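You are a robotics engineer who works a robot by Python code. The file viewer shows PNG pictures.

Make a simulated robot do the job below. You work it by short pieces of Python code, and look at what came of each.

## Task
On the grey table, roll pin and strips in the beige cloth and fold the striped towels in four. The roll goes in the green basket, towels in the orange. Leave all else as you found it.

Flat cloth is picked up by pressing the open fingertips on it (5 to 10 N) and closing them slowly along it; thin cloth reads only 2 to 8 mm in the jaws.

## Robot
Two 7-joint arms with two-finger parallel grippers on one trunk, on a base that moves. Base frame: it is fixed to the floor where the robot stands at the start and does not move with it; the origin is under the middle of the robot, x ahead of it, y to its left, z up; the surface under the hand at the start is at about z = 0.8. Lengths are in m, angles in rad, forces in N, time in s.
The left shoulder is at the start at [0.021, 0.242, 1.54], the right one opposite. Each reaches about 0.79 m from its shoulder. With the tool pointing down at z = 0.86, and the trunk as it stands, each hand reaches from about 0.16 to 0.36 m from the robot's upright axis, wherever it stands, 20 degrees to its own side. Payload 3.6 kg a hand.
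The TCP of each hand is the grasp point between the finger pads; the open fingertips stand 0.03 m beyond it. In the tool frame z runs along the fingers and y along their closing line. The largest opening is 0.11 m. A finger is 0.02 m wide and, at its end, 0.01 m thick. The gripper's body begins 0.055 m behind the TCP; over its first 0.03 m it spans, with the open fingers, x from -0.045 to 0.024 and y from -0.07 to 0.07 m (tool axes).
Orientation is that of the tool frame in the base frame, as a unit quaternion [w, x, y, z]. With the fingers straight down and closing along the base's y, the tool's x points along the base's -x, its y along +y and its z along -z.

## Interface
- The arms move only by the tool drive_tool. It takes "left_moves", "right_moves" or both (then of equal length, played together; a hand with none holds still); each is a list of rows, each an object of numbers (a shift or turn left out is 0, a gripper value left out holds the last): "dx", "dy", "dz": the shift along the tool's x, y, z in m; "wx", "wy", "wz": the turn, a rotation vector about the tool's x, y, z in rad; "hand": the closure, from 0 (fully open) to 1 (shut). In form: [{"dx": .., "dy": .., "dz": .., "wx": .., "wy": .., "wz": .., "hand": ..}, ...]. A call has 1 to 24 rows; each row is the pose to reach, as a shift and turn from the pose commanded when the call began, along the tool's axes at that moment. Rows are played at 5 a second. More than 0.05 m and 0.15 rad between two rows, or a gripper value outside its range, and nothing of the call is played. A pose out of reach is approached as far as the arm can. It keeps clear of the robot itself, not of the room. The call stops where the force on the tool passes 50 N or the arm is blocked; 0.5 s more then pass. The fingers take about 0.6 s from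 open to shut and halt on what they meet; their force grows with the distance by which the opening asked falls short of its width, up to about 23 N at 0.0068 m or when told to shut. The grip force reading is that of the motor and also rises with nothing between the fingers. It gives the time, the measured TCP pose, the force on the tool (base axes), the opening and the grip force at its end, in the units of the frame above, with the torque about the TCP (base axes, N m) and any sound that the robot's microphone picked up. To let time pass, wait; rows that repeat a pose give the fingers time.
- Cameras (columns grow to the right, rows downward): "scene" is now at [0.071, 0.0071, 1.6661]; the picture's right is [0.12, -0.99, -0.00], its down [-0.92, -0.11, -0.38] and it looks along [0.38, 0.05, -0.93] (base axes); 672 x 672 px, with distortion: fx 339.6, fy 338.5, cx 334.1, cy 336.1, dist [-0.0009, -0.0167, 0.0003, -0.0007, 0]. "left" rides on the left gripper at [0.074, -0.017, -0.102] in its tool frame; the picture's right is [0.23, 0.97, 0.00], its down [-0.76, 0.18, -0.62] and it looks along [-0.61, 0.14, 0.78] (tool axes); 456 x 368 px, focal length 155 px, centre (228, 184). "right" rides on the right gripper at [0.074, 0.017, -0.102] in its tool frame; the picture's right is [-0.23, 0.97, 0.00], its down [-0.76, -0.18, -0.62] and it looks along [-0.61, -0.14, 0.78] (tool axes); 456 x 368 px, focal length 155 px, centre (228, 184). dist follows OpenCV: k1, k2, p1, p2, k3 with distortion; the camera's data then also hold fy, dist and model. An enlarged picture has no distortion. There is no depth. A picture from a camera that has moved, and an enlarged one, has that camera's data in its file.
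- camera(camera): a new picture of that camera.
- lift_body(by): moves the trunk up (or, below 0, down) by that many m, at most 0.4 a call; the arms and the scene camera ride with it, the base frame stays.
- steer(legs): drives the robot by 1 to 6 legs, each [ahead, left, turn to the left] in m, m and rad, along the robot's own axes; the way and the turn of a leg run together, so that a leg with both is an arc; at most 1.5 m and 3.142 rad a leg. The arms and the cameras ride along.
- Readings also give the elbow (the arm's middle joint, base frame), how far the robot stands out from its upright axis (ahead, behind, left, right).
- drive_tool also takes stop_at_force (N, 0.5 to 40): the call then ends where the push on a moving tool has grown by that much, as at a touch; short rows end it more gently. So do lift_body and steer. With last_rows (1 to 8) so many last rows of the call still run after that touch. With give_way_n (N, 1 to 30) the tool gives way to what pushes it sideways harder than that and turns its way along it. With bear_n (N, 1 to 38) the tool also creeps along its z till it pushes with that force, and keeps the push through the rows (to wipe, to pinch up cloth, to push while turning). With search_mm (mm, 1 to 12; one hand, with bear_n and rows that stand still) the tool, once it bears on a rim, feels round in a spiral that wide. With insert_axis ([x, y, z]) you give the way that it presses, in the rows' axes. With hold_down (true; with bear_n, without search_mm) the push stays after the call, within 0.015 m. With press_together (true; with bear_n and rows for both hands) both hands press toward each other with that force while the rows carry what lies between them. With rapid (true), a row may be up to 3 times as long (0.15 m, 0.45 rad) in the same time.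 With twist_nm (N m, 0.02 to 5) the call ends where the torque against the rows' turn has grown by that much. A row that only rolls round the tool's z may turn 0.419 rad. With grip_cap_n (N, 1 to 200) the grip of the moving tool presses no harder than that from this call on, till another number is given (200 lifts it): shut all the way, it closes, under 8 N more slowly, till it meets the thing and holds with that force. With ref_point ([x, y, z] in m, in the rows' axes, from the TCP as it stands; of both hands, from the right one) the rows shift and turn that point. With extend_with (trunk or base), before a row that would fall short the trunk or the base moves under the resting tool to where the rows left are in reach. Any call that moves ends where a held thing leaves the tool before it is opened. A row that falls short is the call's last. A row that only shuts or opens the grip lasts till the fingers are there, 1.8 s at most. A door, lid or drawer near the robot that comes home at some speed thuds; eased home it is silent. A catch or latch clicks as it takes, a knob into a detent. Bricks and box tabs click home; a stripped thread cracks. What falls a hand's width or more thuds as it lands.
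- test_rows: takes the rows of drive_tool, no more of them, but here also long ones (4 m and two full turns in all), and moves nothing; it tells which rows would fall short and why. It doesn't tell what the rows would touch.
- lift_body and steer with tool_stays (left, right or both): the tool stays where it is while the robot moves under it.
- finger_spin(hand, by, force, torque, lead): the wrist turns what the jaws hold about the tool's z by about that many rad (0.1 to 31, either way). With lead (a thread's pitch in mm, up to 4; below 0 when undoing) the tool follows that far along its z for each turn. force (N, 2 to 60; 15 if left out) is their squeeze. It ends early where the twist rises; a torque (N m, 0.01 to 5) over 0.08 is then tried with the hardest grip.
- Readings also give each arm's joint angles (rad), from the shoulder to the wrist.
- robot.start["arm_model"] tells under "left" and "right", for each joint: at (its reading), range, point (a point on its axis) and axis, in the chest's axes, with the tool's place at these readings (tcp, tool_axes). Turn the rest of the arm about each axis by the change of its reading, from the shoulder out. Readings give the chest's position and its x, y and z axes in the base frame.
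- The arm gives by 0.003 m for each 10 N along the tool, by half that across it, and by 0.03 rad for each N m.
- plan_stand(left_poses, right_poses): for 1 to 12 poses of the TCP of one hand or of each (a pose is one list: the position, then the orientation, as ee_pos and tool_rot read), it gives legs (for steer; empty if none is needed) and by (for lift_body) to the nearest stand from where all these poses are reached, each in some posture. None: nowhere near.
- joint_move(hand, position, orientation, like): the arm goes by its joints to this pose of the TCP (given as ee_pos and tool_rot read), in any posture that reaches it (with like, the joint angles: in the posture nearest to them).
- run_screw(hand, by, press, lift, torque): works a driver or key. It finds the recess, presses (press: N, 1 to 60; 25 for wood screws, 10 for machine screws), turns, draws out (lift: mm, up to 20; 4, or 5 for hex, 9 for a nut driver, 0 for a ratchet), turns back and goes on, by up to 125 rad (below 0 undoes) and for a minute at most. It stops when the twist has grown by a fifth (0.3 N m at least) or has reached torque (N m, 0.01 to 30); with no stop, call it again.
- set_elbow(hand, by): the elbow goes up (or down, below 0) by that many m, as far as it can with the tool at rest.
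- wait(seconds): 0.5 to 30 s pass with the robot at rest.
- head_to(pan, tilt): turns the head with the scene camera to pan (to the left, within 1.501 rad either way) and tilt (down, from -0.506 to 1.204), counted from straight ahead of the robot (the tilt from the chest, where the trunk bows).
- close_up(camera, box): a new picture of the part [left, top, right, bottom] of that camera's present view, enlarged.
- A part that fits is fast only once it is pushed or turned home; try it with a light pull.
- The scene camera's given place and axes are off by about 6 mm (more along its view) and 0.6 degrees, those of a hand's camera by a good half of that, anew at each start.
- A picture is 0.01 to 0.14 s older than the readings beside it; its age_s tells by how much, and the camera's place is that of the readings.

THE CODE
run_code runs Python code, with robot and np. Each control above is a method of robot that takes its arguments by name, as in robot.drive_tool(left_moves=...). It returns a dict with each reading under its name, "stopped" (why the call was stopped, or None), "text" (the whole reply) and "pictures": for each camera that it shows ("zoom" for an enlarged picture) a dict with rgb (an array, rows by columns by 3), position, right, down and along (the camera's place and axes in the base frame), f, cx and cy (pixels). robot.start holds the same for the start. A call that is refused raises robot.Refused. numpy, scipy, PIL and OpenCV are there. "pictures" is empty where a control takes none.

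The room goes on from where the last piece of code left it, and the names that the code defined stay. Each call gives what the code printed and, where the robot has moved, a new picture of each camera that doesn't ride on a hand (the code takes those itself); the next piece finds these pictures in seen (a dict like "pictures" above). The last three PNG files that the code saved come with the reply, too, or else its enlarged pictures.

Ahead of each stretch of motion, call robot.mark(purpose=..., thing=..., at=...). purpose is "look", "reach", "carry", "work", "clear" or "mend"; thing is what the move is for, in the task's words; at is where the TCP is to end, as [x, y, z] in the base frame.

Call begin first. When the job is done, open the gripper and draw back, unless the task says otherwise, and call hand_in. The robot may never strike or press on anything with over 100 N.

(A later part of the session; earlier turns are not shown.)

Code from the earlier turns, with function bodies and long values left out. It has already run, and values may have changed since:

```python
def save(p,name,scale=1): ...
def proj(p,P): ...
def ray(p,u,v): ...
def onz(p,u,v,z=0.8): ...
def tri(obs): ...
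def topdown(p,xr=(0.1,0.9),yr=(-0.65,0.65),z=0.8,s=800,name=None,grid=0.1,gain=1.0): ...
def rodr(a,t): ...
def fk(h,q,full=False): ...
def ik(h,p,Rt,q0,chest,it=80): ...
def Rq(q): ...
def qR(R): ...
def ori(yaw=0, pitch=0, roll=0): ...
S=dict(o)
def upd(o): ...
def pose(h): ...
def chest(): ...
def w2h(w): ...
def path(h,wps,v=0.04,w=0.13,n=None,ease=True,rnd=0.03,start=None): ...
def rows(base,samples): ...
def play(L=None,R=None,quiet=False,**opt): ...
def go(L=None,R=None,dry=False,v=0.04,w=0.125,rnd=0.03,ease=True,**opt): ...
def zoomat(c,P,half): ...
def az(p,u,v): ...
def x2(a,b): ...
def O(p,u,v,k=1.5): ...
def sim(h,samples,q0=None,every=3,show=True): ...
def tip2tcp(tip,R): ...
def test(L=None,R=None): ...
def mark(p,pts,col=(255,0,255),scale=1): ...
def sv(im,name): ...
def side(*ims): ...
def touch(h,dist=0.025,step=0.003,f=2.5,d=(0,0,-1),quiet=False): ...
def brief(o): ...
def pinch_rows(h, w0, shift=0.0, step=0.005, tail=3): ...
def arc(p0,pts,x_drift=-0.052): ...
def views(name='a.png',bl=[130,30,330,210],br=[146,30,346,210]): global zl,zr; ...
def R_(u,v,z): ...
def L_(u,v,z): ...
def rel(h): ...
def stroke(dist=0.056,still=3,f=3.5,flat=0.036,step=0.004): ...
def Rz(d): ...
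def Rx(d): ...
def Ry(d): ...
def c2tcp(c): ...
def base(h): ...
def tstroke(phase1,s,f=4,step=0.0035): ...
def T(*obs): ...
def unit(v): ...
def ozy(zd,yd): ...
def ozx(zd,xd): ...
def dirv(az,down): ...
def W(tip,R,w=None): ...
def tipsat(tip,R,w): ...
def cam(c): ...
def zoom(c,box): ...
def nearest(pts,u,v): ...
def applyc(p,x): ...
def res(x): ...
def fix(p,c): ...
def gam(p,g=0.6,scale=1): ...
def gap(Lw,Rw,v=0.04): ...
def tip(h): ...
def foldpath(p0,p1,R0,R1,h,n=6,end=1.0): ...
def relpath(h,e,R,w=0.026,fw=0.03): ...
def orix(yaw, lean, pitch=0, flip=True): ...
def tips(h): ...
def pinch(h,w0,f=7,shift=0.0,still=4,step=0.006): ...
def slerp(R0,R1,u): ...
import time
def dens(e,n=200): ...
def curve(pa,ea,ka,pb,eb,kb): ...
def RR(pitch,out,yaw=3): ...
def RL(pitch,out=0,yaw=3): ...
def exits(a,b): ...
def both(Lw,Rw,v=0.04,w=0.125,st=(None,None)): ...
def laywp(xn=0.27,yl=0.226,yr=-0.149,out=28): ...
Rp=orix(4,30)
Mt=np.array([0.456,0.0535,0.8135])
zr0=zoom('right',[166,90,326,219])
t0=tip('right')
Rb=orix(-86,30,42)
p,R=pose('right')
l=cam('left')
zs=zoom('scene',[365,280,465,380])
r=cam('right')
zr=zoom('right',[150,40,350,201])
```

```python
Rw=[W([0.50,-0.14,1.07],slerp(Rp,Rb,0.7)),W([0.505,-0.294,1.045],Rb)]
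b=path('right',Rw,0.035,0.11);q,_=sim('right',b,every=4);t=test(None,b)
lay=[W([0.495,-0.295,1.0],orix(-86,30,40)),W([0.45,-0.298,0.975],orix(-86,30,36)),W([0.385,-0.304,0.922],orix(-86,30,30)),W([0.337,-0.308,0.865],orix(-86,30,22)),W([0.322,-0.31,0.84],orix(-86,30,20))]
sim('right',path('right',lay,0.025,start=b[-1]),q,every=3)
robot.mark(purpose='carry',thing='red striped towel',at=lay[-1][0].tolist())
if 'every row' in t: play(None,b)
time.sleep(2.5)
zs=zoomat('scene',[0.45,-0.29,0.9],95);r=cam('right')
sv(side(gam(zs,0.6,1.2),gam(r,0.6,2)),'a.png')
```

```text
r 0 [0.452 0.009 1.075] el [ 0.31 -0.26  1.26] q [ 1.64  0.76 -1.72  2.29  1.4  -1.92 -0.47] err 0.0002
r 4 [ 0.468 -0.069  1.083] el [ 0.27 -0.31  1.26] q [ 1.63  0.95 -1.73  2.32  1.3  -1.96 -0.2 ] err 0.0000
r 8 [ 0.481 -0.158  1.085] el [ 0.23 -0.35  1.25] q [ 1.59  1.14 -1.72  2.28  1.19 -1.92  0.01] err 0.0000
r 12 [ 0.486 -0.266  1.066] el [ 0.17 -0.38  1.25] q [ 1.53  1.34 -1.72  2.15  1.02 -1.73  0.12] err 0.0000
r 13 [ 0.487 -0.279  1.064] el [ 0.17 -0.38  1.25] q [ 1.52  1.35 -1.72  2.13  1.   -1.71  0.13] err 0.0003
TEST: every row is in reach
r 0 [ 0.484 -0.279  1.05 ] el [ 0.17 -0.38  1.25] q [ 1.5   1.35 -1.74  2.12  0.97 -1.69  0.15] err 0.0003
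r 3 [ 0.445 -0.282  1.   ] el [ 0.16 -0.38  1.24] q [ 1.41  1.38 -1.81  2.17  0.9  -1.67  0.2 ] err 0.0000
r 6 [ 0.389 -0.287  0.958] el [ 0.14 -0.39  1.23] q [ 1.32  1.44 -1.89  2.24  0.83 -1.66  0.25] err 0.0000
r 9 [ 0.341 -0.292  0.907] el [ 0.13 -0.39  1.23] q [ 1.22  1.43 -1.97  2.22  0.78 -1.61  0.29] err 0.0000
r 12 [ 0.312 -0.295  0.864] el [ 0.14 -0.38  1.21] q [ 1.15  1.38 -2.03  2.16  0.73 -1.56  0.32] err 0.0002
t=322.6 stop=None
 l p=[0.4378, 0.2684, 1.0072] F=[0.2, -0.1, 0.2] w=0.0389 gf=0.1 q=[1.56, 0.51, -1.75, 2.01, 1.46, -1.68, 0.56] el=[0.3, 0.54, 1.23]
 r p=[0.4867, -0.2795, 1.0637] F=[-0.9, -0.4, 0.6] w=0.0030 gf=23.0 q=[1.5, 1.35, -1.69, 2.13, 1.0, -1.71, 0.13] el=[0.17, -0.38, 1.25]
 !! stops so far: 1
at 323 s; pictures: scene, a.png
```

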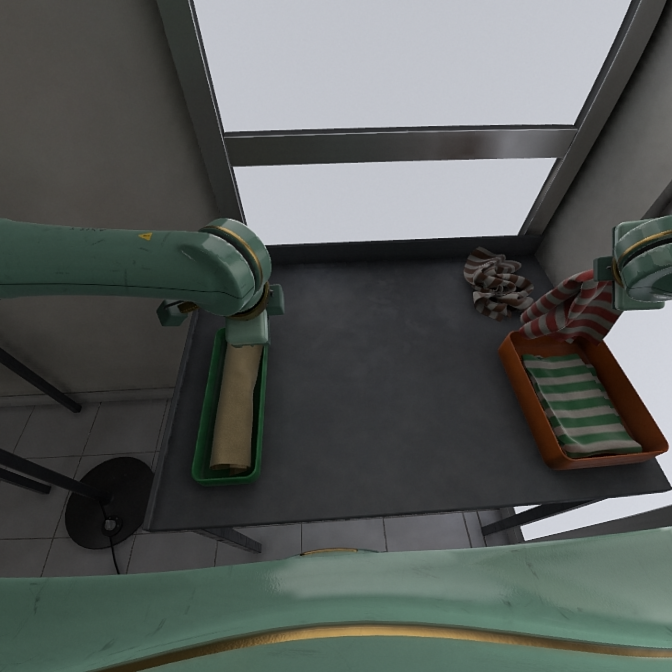

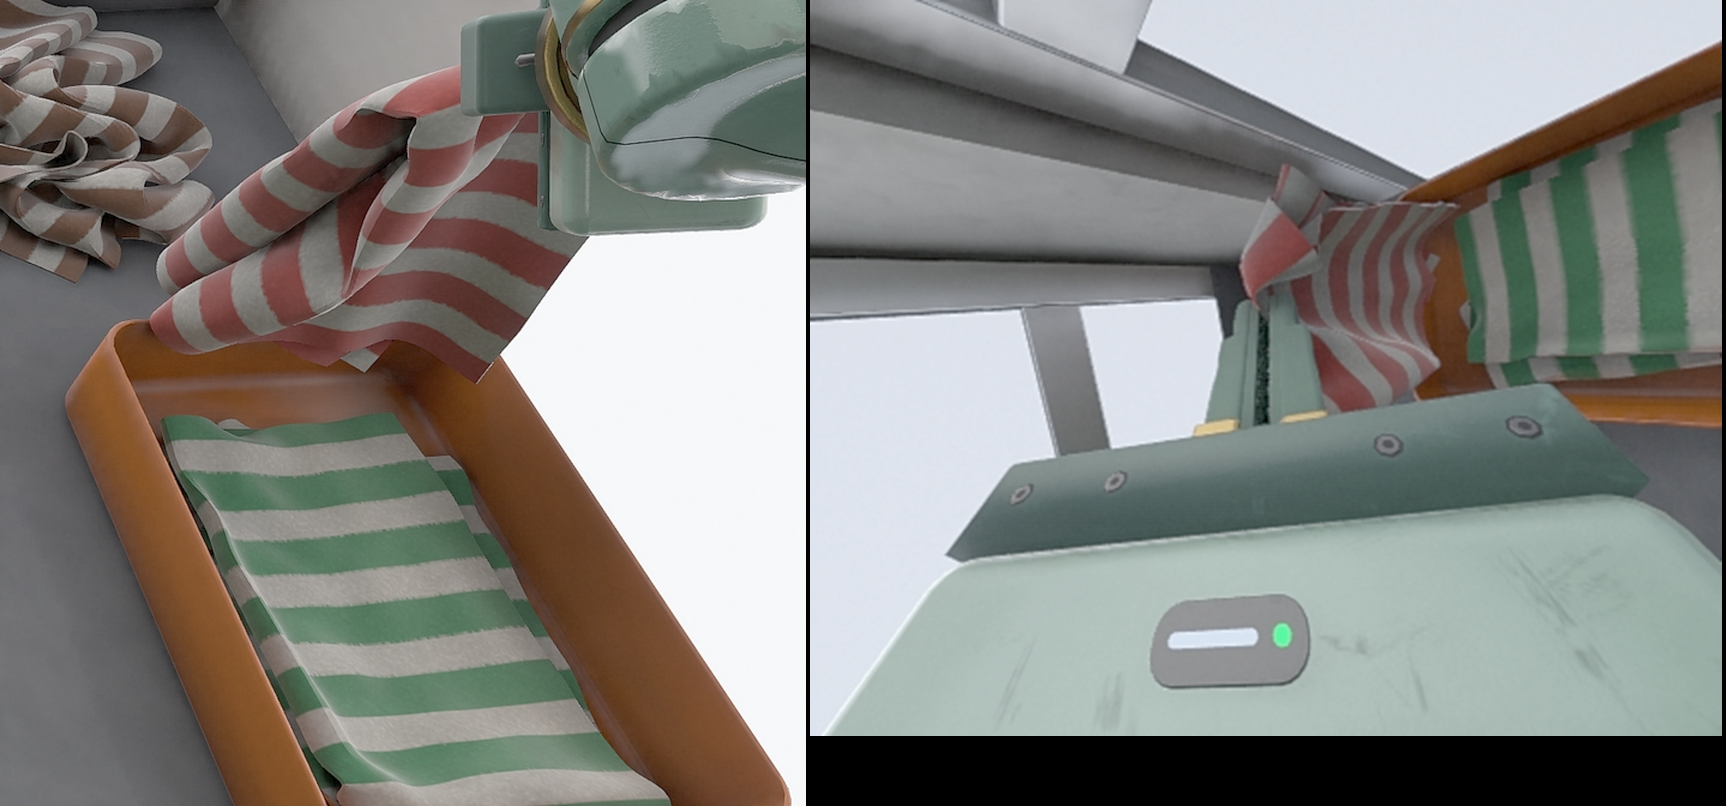

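```python
time.sleep(2)
zs=zoom('scene',[512,255,622,365]);zr=zoom('right',[205,70,365,199+10])
sv(gam(zs,0.55,1.6),'a.png');sv(gam(zr,0.55,2.2),'b.png');print(zr['rgb'].shape)
```

```text
(368, 456, 3)
at 323 s; pictures: a.png, b.png
```

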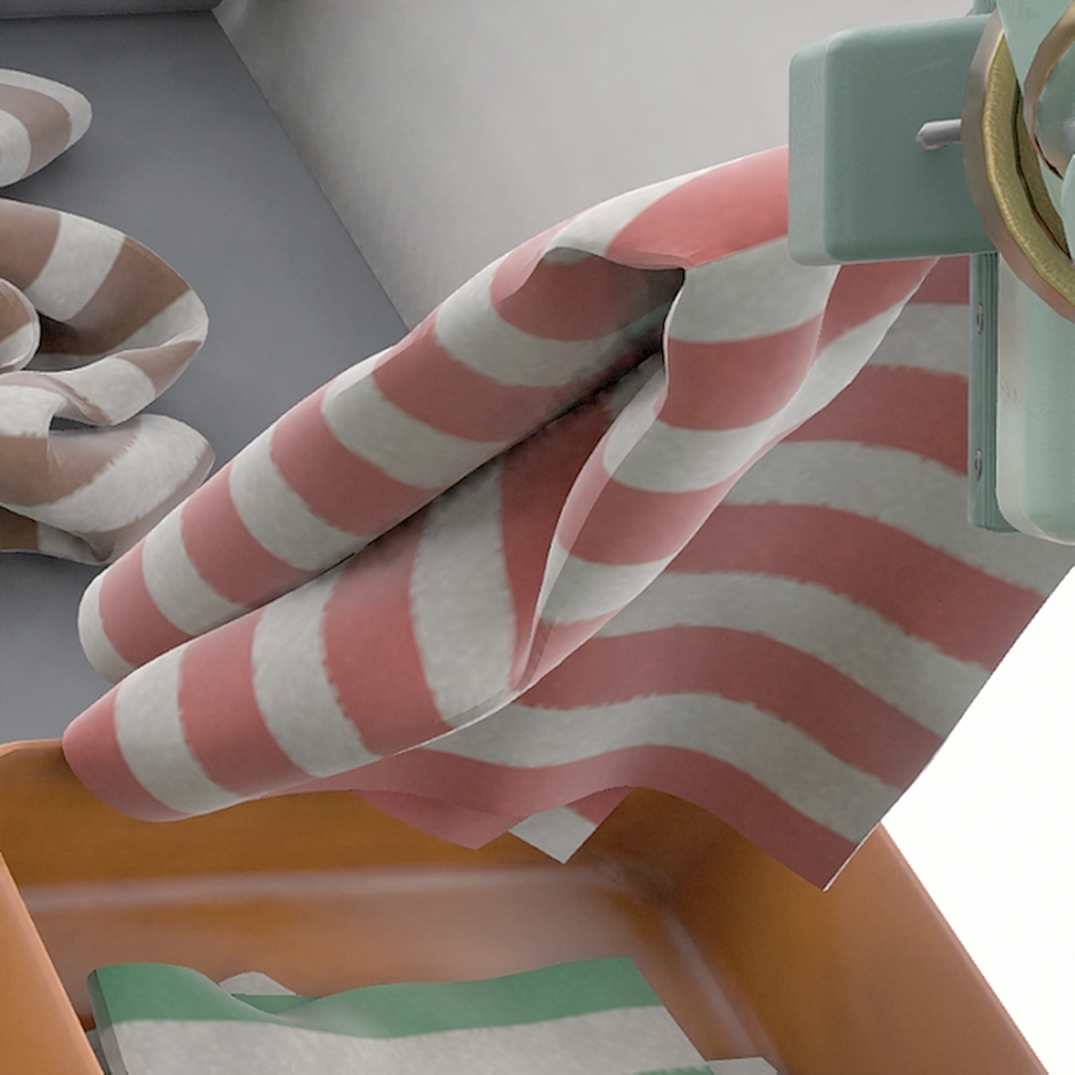

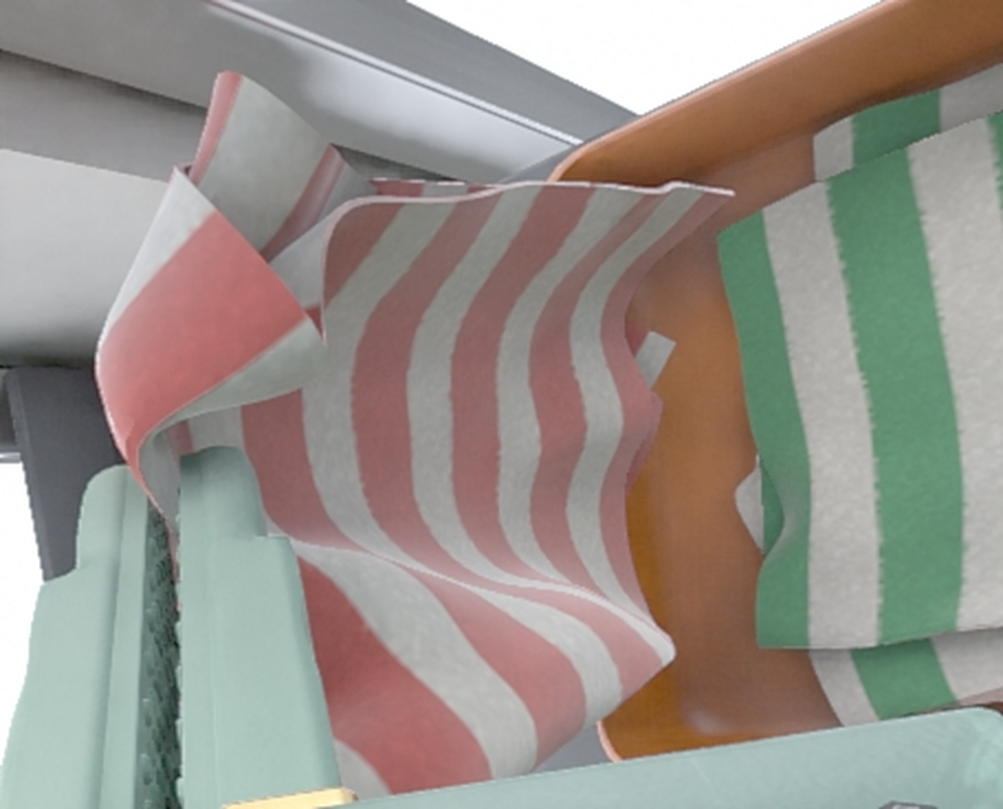

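```python
c1=T((zs,825,888,1.6),(zr,735,193,2.2))
c2=T((zs,565,862,1.6),(zr,675,343,2.2))
c3=T((zs,480,848,1.6),(zr,662,400,2.2))
kk=T((zs,515,688,1.6),(zr,672,655,2.2))
print(tip('right'))
for uv in ((225,72),(178,167)):
    for z in (1.06,1.04,1.02,1.0,0.98): print(uv,np.round(onz(zr,uv[0]/2.2,uv[1]/2.2,z),3))
for uv in ((65,745),(85,620),(685,268)):
    d=ray(zs,uv[0]/1.6,uv[1]/1.6);print(uv,[np.round(zs['position']+d*(x-zs['position'][0])/d[0],3) for x in (0.48,0.50,0.52)])
l=cam('left');sv(gam(l,0.6,2),'a.png')
```

```text
[ 0.4737 -0.3538  0.8769] [0.0028 0.0028]
[ 0.4974 -0.3248  0.8519] [0.0021 0.0021]
[ 0.5023 -0.3097  0.8499] [0.0019 0.0019]
[ 0.4691 -0.2502  0.9457] [0.0033 0.0033]
[ 0.5049 -0.2945  1.0452]
(225, 72) [ 0.469 -0.343  1.06 ]
(225, 72) [ 0.487 -0.356  1.04 ]
(225, 72) [ 0.505 -0.368  1.02 ]
(225, 72) [ 0.523 -0.38   1.   ]
(225, 72) [ 0.541 -0.392  0.98 ]
(178, 167) [ 0.479 -0.336  1.06 ]
(178, 167) [ 0.499 -0.347  1.04 ]
(178, 167) [ 0.52  -0.357  1.02 ]
(178, 167) [ 0.54  -0.368  1.   ]
(178, 167) [ 0.56  -0.379  0.98 ]
(65, 745) [array([ 0.48 , -0.183,  0.918]), array([ 0.5  , -0.201,  0.891]), array([ 0.52 , -0.22 ,  0.864])]
(85, 620) [array([ 0.48 , -0.169,  0.956]), array([ 0.5  , -0.187,  0.931]), array([ 0.52 , -0.205,  0.906])]
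(685, 268) [array([ 0.48 , -0.224,  1.045]), array([ 0.5  , -0.244,  1.026]), array([ 0.52 , -0.265,  1.006])]
at 323 s; pictures: a.png
```

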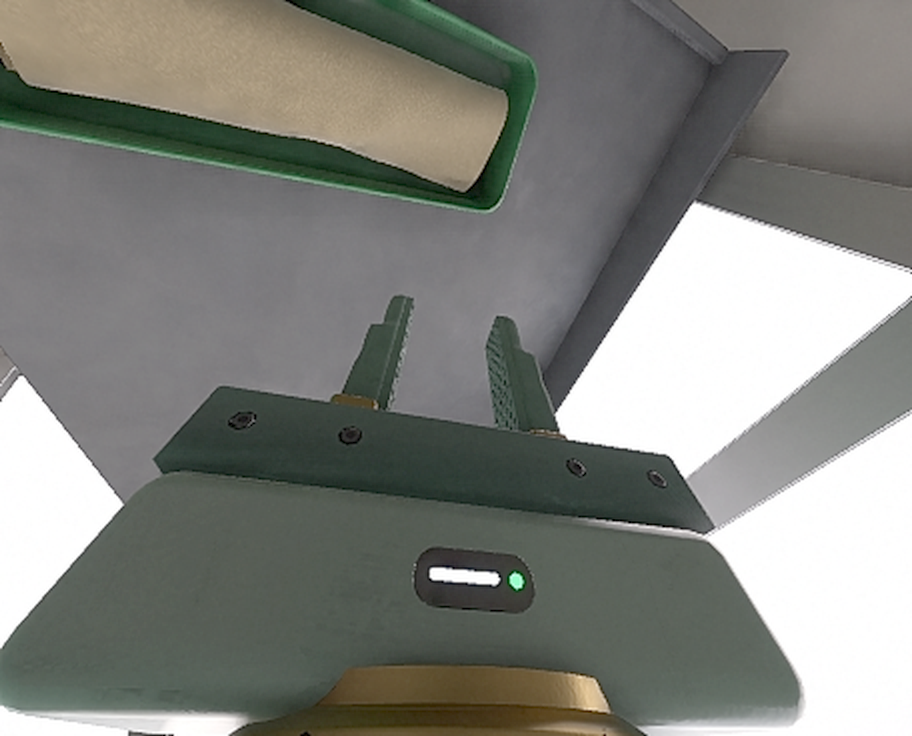

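```python
lay=[W([0.512,-0.311,1.014],orix(-86,30,41)),W([0.50,-0.306,0.996],orix(-86,30,40)),W([0.46,-0.302,0.977],orix(-86,30,37)),W([0.385,-0.304,0.925],orix(-86,30,31)),W([0.337,-0.307,0.867],orix(-86,30,24)),W([0.322,-0.309,0.842],orix(-86,30,21))]
b=path('right',lay,0.022,rnd=0.015);t=test(None,b)
robot.mark(purpose='carry',thing='red striped towel',at=lay[-1][0].tolist())
if 'every row' in t: play(None,b)
zs=zoomat('scene',[0.42,-0.30,0.82],85);r=cam('right')
sv(side(gam(zs,0.6,1.2),gam(r,0.6,2)),'a.png')
```

```text
TEST: every row is in reach
t=326.8 stop=None
 l p=[0.4378, 0.2685, 1.0073] F=[0.0, 0.0, 0.5] w=0.0389 gf=0.1 q=[1.56, 0.51, -1.76, 2.01, 1.46, -1.68, 0.56] el=[0.3, 0.54, 1.23]
 r p=[0.3108, -0.2938, 0.8671] F=[0.1, -0.6, 0.4] w=0.0030 gf=23.0 q=[1.14, 1.38, -2.02, 2.17, 0.72, -1.58, 0.34] el=[0.14, -0.38, 1.21]
 !! stops so far: 1
at 327 s; pictures: scene, a.png
```

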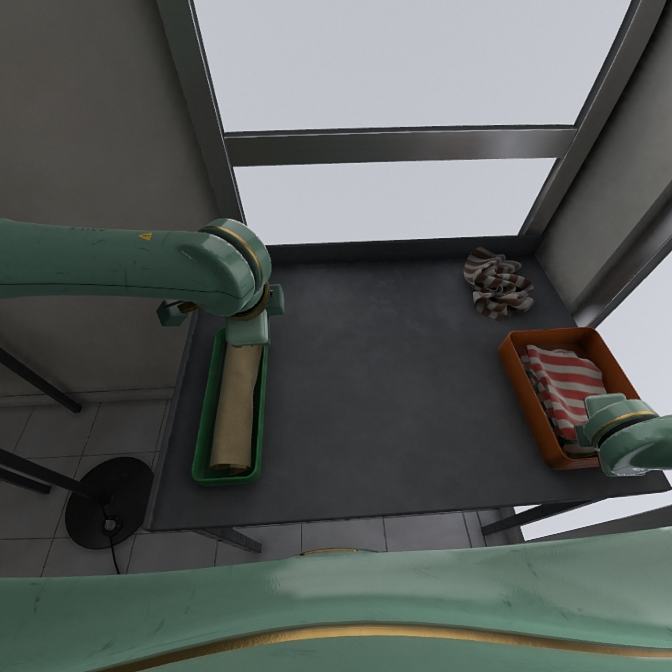

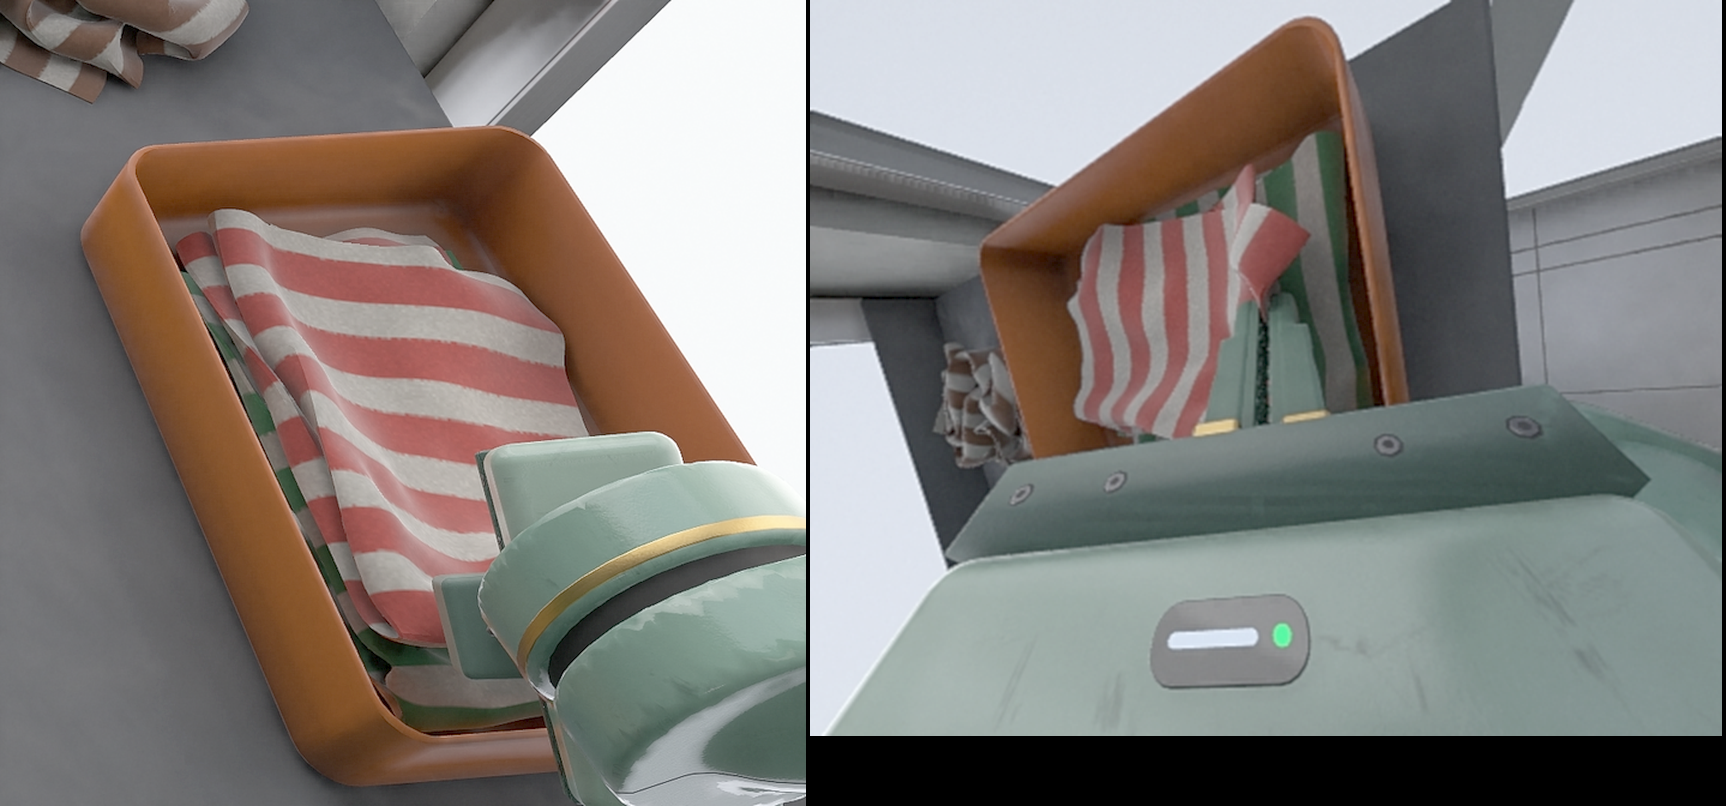

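```python
zs=zoom('scene',[515,325,615,425]);zr=zoom('right',[105,70,265,220])
sv(gam(zs,0.55,1.6),'a.png');sv(gam(zr,0.55,2.2),'b.png')
zs2=zoomat('scene',[0.42,-0.30,0.82],85)
sv(topdown(zs2,(0.25,0.57),(-0.44,-0.17),z=0.822,s=3000,gain=1.6,grid=0.05),'c.png')
```

```text
at 327 s; pictures: a.png, b.png, c.png
```

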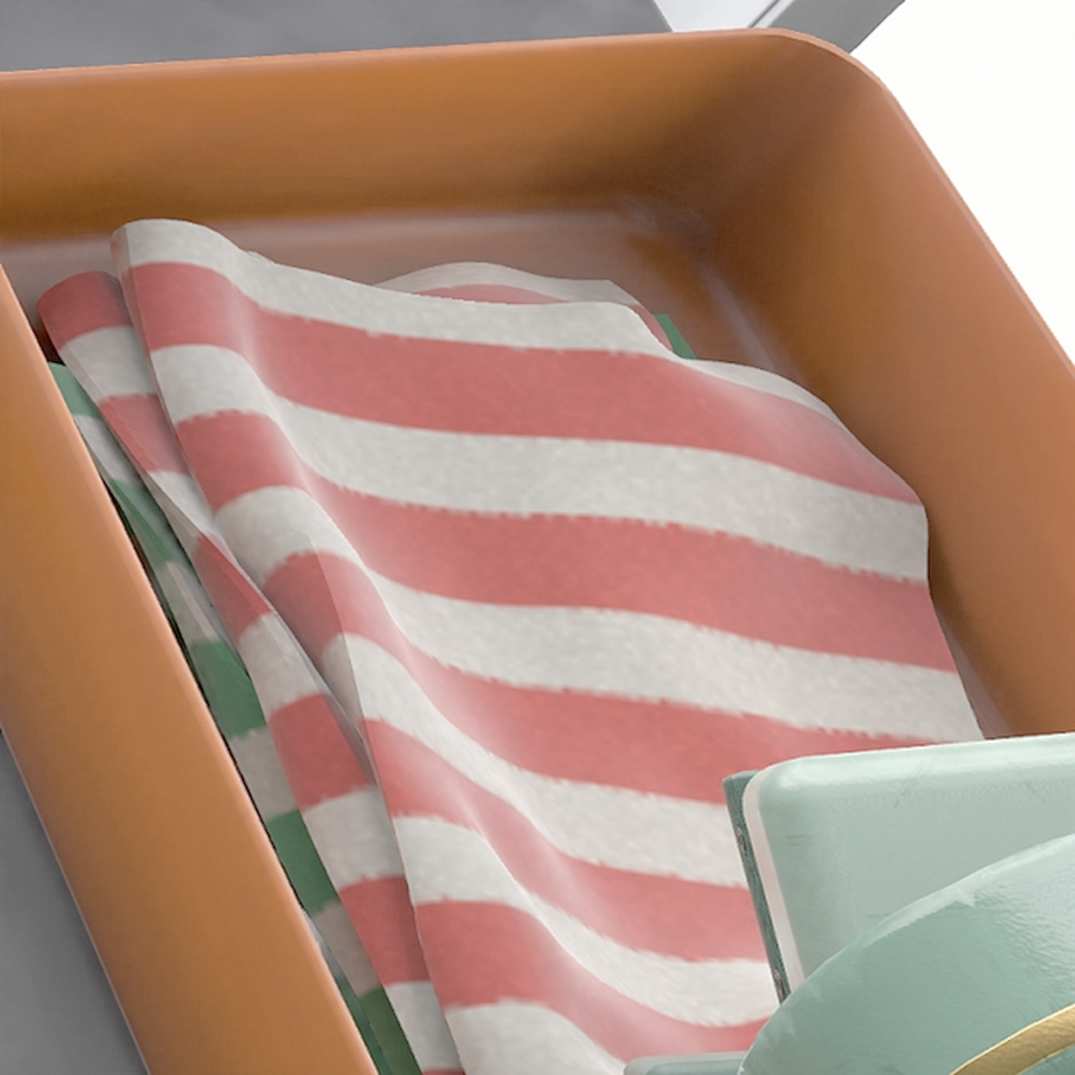

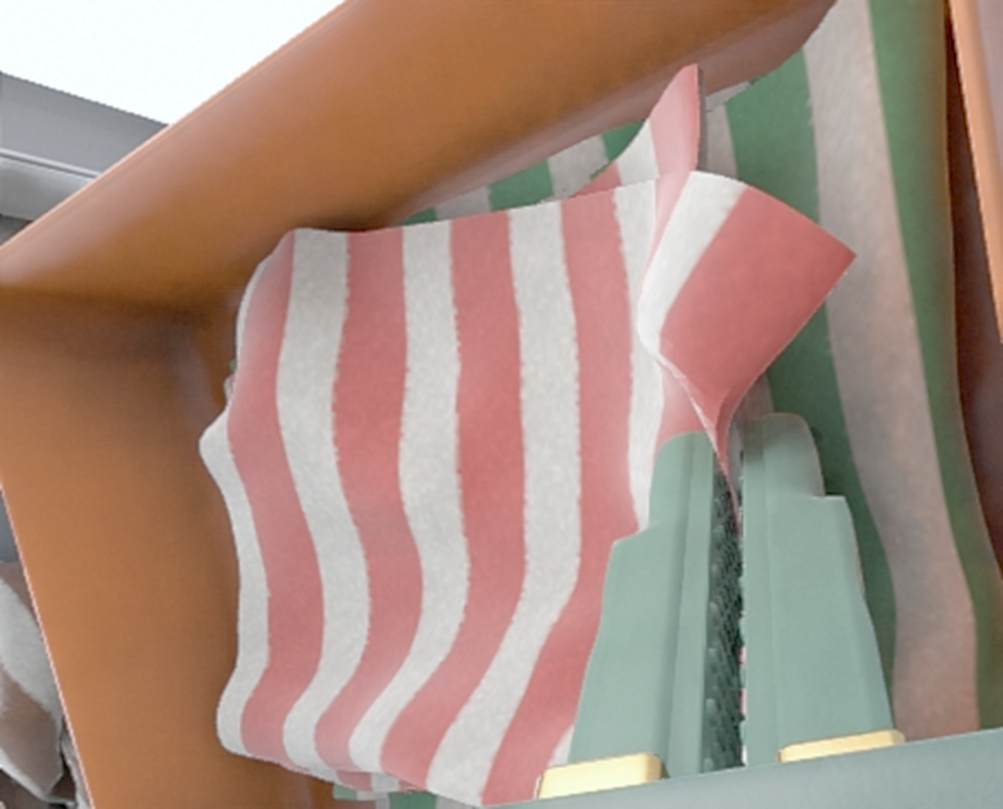

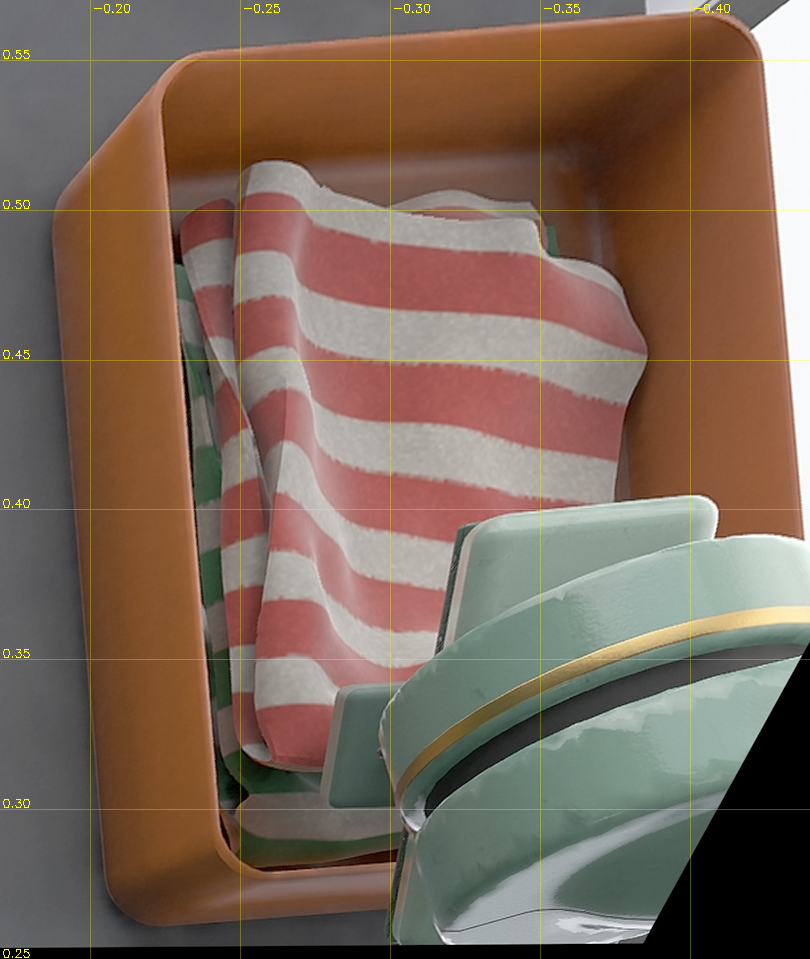

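```python
zb=zoom('scene',[452,238,542,328]);sv(gam(zb,0.55,1.6),'a.png')
zr=zoom('right',[50,160,130,240]);sv(gam(zr,0.55,2),'b.png')
sv(topdown(zb,(0.55,0.85),(-0.38,-0.12),z=0.803,s=3200,gain=1.6,grid=0.05),'c.png')
```

```text
at 327 s; pictures: a.png, b.png, c.png
```

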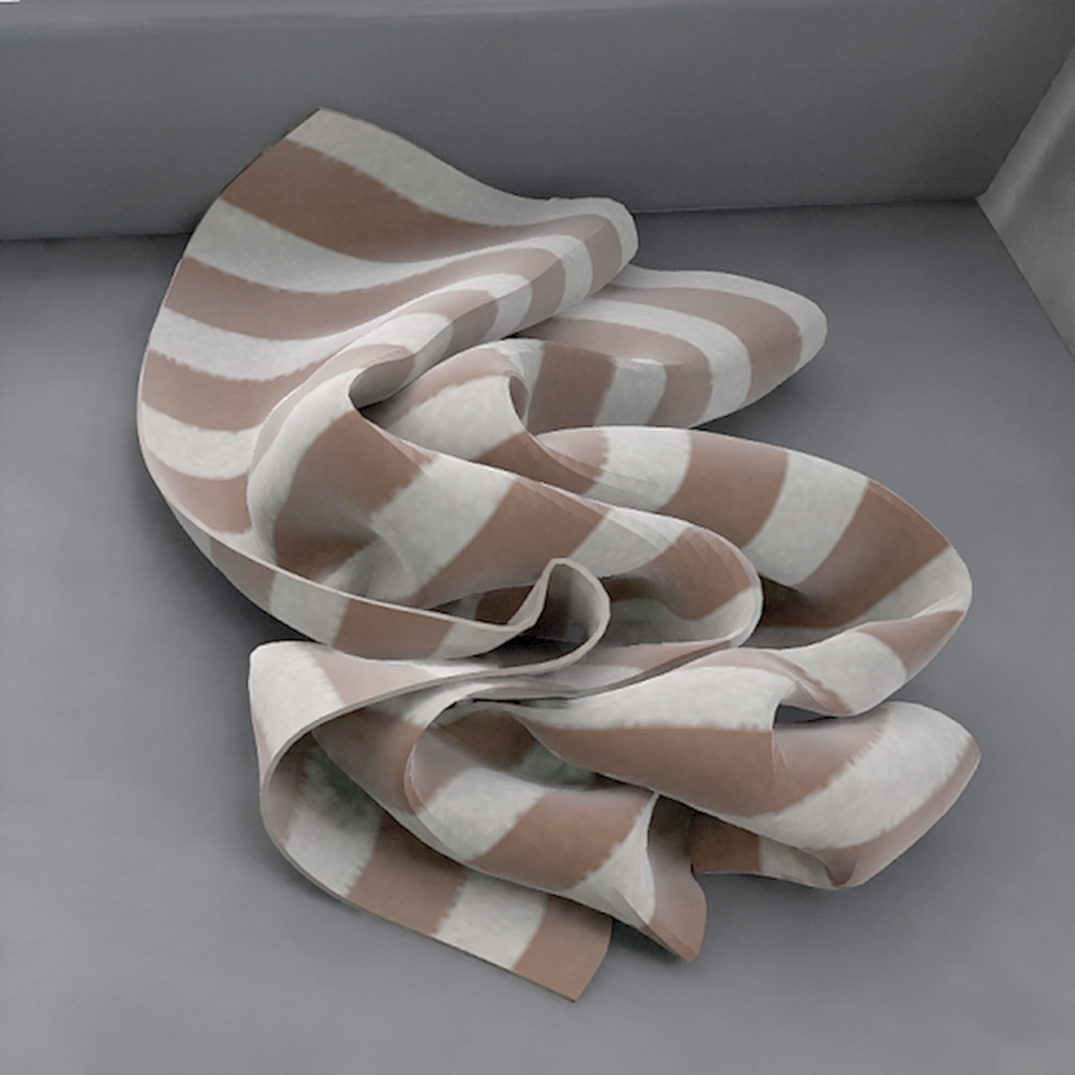

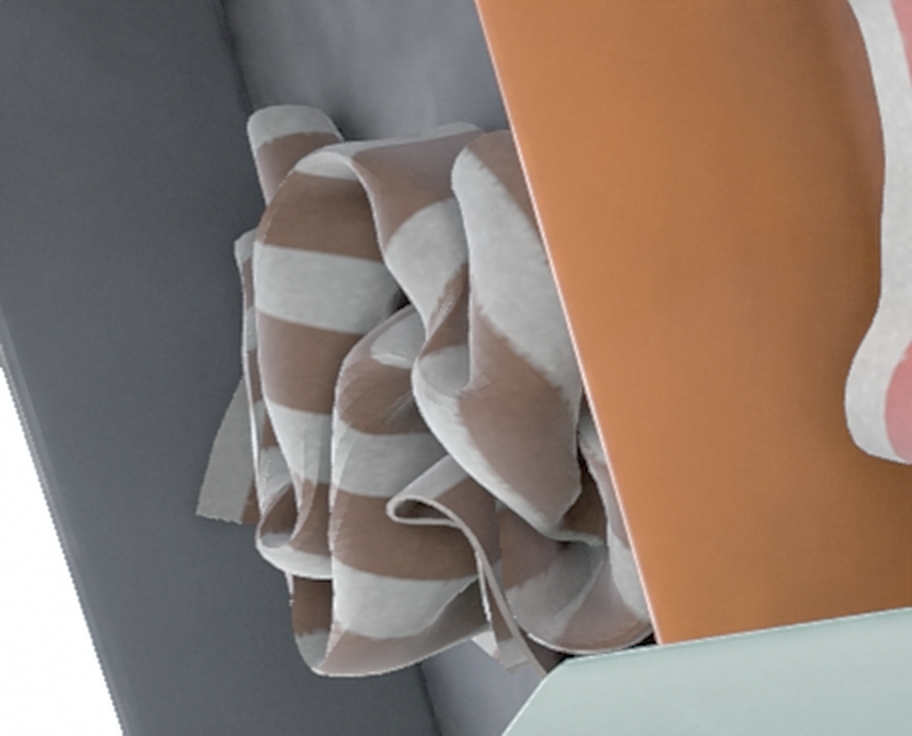

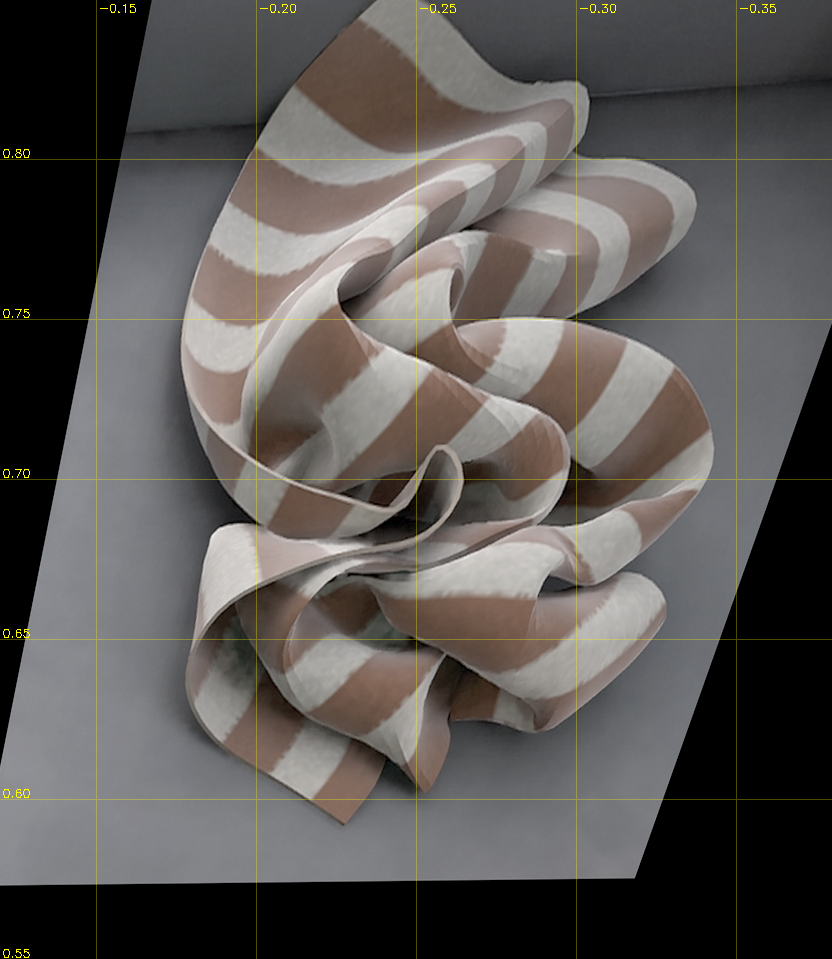

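```python
Lp=T((zb,556,562,1.6),(zr,390,510,2))
Wc=T((zb,322,108,1.6),(zr,197,515,2))
es=np.array([(605,610),(592,645),(550,666),(480,676),(420,686),(360,706),(310,728)],float)
er=np.array([(390,510),(402,497),(430,503),(460,522),(483,555),(497,595),(520,640),(545,672)],float)
C=curve(zb,es,1.6,zr,er,2)
es2=np.array([(540,590),(520,625),(470,625),(400,608),(320,585),(250,555)],float)
er2=np.array([(390,512),(410,523),(450,525),(470,545),(483,590),(490,635)],float)
C2=curve(zb,es2,1.6,zr,er2,2)
print(chest())
```

```text
[ 0.6715 -0.2319  0.8458] [0.0038 0.0038]
[ 0.8118 -0.222   0.8416] [0.0038 0.0038]
[ 0.655 -0.234  0.846] 0.0001 47
[ 0.646 -0.229  0.845] 0.0 75
[ 0.64  -0.219  0.846] 0.0 114
[ 0.639 -0.206  0.844] 0.0 162
[ 0.639 -0.195  0.841] 0.0 198
[ 0.644 -0.191  0.835] 0.0047 199
[ 0.647 -0.187  0.831] 0.0091 199
[ 0.665 -0.226  0.841] 0.0 81
[ 0.653 -0.218  0.843] 0.0 132
[ 0.652 -0.208  0.844] 0.0 182
[ 0.663 -0.2    0.839] 0.0018 199
[ 0.681 -0.194  0.831] 0.0048 199
[ 0.699 -0.188  0.823] 0.0067 199
(array([0.0182, 0.1521, 1.268 ]), array([[ 0.9942, -0.0666,  0.0846],
       [ 0.0663,  0.9978,  0.0055],
       [-0.0847,  0.0001,  0.9964]]))
at 327 s; pictures: none, as the robot has not moved
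```

```python
Rb1=orix(-86,30,21)
Rg=orix(-12,42)
PB=np.array([0.670,-0.232,0.831])
b1=path('right',[W([0.317,-0.309,0.837],Rb1)],n=2)
b2=path('right',[W([0.317,-0.309,0.837],Rb1,0.022)],n=3,start=b1[-1])
b3=path('right',[W([0.308,-0.309,0.85],Rb1,0.022),W([0.30,-0.30,0.885],orix(-86,28,21),0.022)],v=0.016,start=b2[-1])
b4=path('right',[W([0.36,-0.27,0.94],slerp(Rb1,Rg,0.2),0.03),W([0.55,-0.22,0.94],slerp(Rb1,Rg,0.85),0.032),W(PB-0.06*Rg[:,2],Rg,0.032)],start=b3[-1])
b5=path('right',[W(PB,Rg,0.032)],start=b4[-1])
B=b1+b2+b3
print(len(B),len(b4),len(b5));t=test(None,(B+b4+b5)[::2]+[b5[-1]]);sim('right',B+b4+b5);
```

```text
9 13 2
TEST: every row is in reach
r 0 [ 0.309 -0.294  0.864] el [ 0.14 -0.38  1.21] q [ 1.13  1.38 -2.03  2.16  0.71 -1.57  0.35] err 0.0000
r 3 [ 0.307 -0.294  0.861] el [ 0.14 -0.38  1.21] q [ 1.12  1.38 -2.03  2.16  0.69 -1.56  0.36] err 0.0000
r 6 [ 0.296 -0.291  0.885] el [ 0.12 -0.39  1.22] q [ 1.15  1.45 -2.02  2.26  0.72 -1.6   0.33] err 0.0000
r 9 [ 0.305 -0.278  0.924] el [ 0.11 -0.39  1.24] q [ 1.21  1.51 -1.97  2.37  0.81 -1.67  0.21] err 0.0000
r 12 [ 0.383 -0.248  0.963] el [ 0.15 -0.38  1.23] q [ 1.34  1.4  -1.88  2.31  0.9  -1.7  -0.18] err 0.0000
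r 15 [ 0.464 -0.229  0.962] el [ 0.19 -0.37  1.23] q [ 1.4   1.27 -1.87  2.1   0.83 -1.44 -0.67] err 0.0000
r 18 [ 0.546 -0.215  0.949] el [ 0.23 -0.34  1.22] q [ 1.45  1.11 -1.88  1.8   0.79 -1.1  -1.18] err 0.0000
r 21 [ 0.611 -0.219  0.898] el [ 0.27 -0.3   1.2 ] q [ 1.39  0.9  -1.94  1.38  0.77 -0.75 -1.47] err 0.0000
r 23 [ 0.65  -0.228  0.853] el [ 0.3  -0.25  1.17] q [ 1.31  0.71 -1.98  0.98  0.84 -0.51 -1.63] err 0.0003
at 327 s; pictures: scene
```

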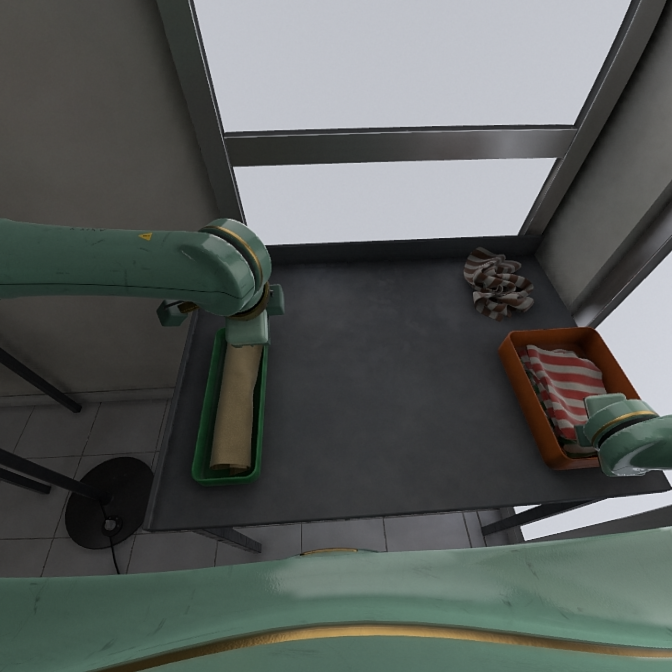

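```python
robot.mark(purpose='clear',thing='red striped towel',at=B[-1][0].tolist())
play(None,B+b4[:3])
zs=zoomat('scene',[0.42,-0.30,0.82],85);r=cam('right')
sv(side(gam(zs,0.6,1.2),gam(r,0.6,2)),'a.png')
```

```text
t=331.0 stop=None
 l p=[0.4378, 0.2685, 1.0072] F=[0.1, 0.0, 0.6] w=0.0389 gf=0.2 q=[1.56, 0.51, -1.76, 2.01, 1.46, -1.68, 0.56] el=[0.3, 0.54, 1.23]
 r p=[0.3558, -0.2545, 0.9601] F=[-0.7, -0.3, 0.8] w=0.0305 gf=0.0 q=[1.27, 1.45, -1.85, 2.37, 0.91, -1.75, -0.04] el=[0.13, -0.39, 1.23]
 !! stops so far: 1
at 331 s; pictures: scene, a.png
```

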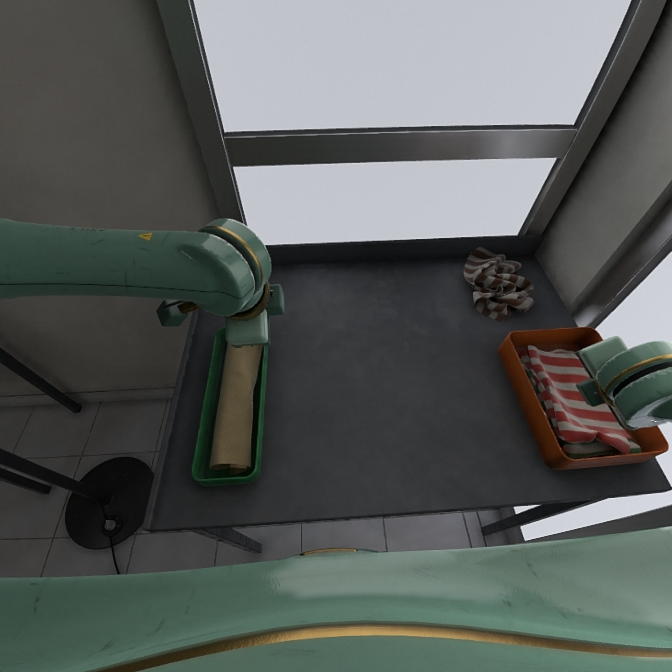

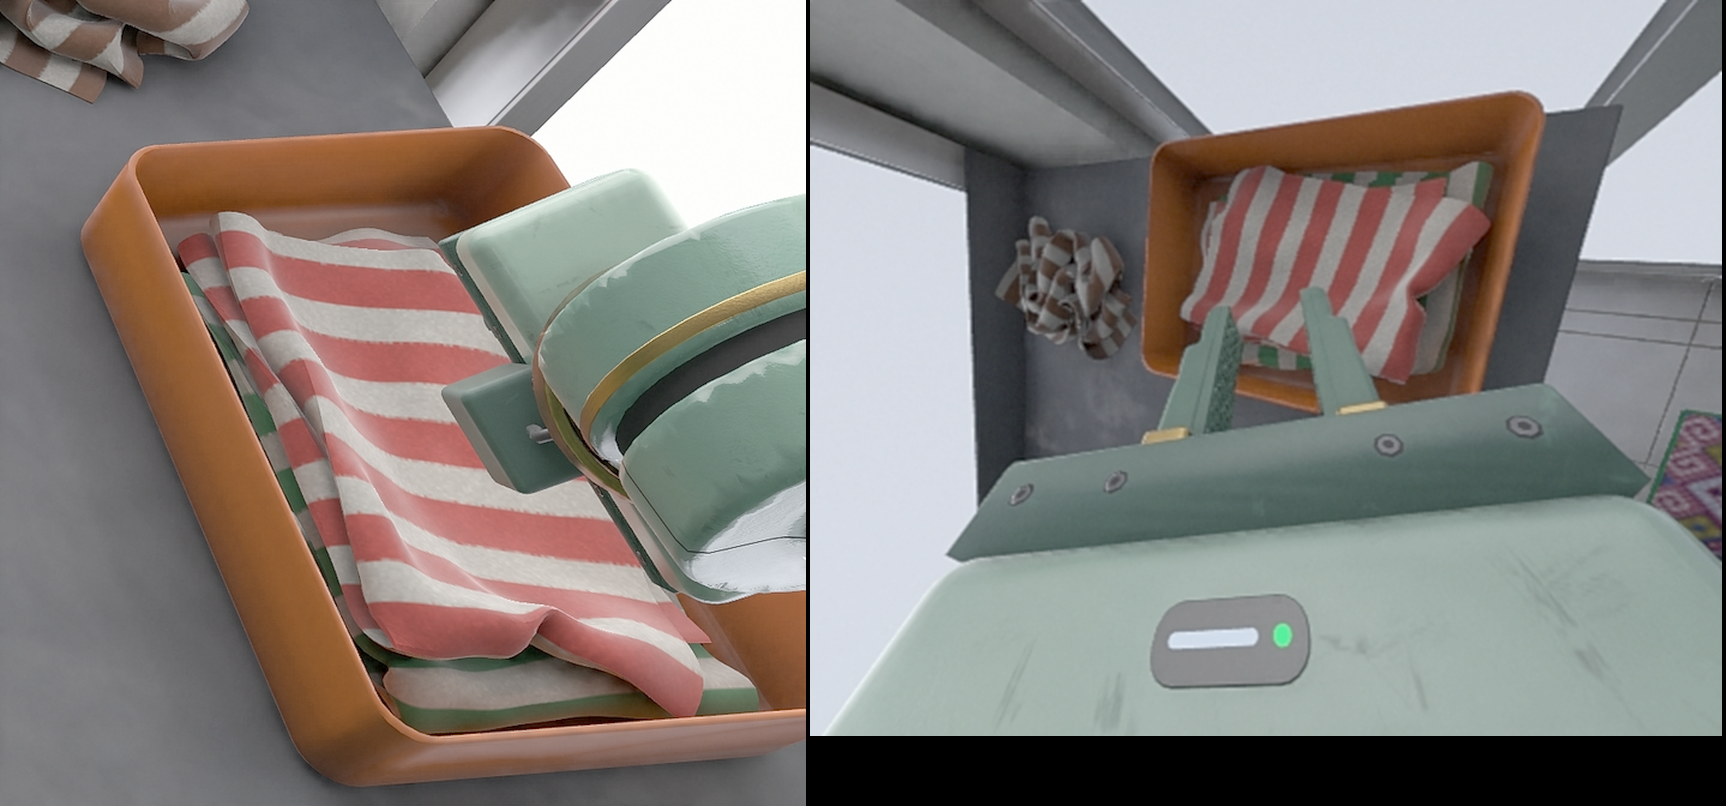

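```python
zr=zoom('right',[170,60,360,213]);sv(gam(zr,0.55,2.4),'a.png')
zr2=zoom('right',[180,72,250,128]);sv(gam(zr2,0.5,2.2),'b.png')
sv(topdown(zr,(0.25,0.57),(-0.44,-0.17),z=0.822,s=3000,gain=1.6,grid=0.05),'c.png')
```

```text
at 331 s; pictures: a.png, b.png, c.png
```

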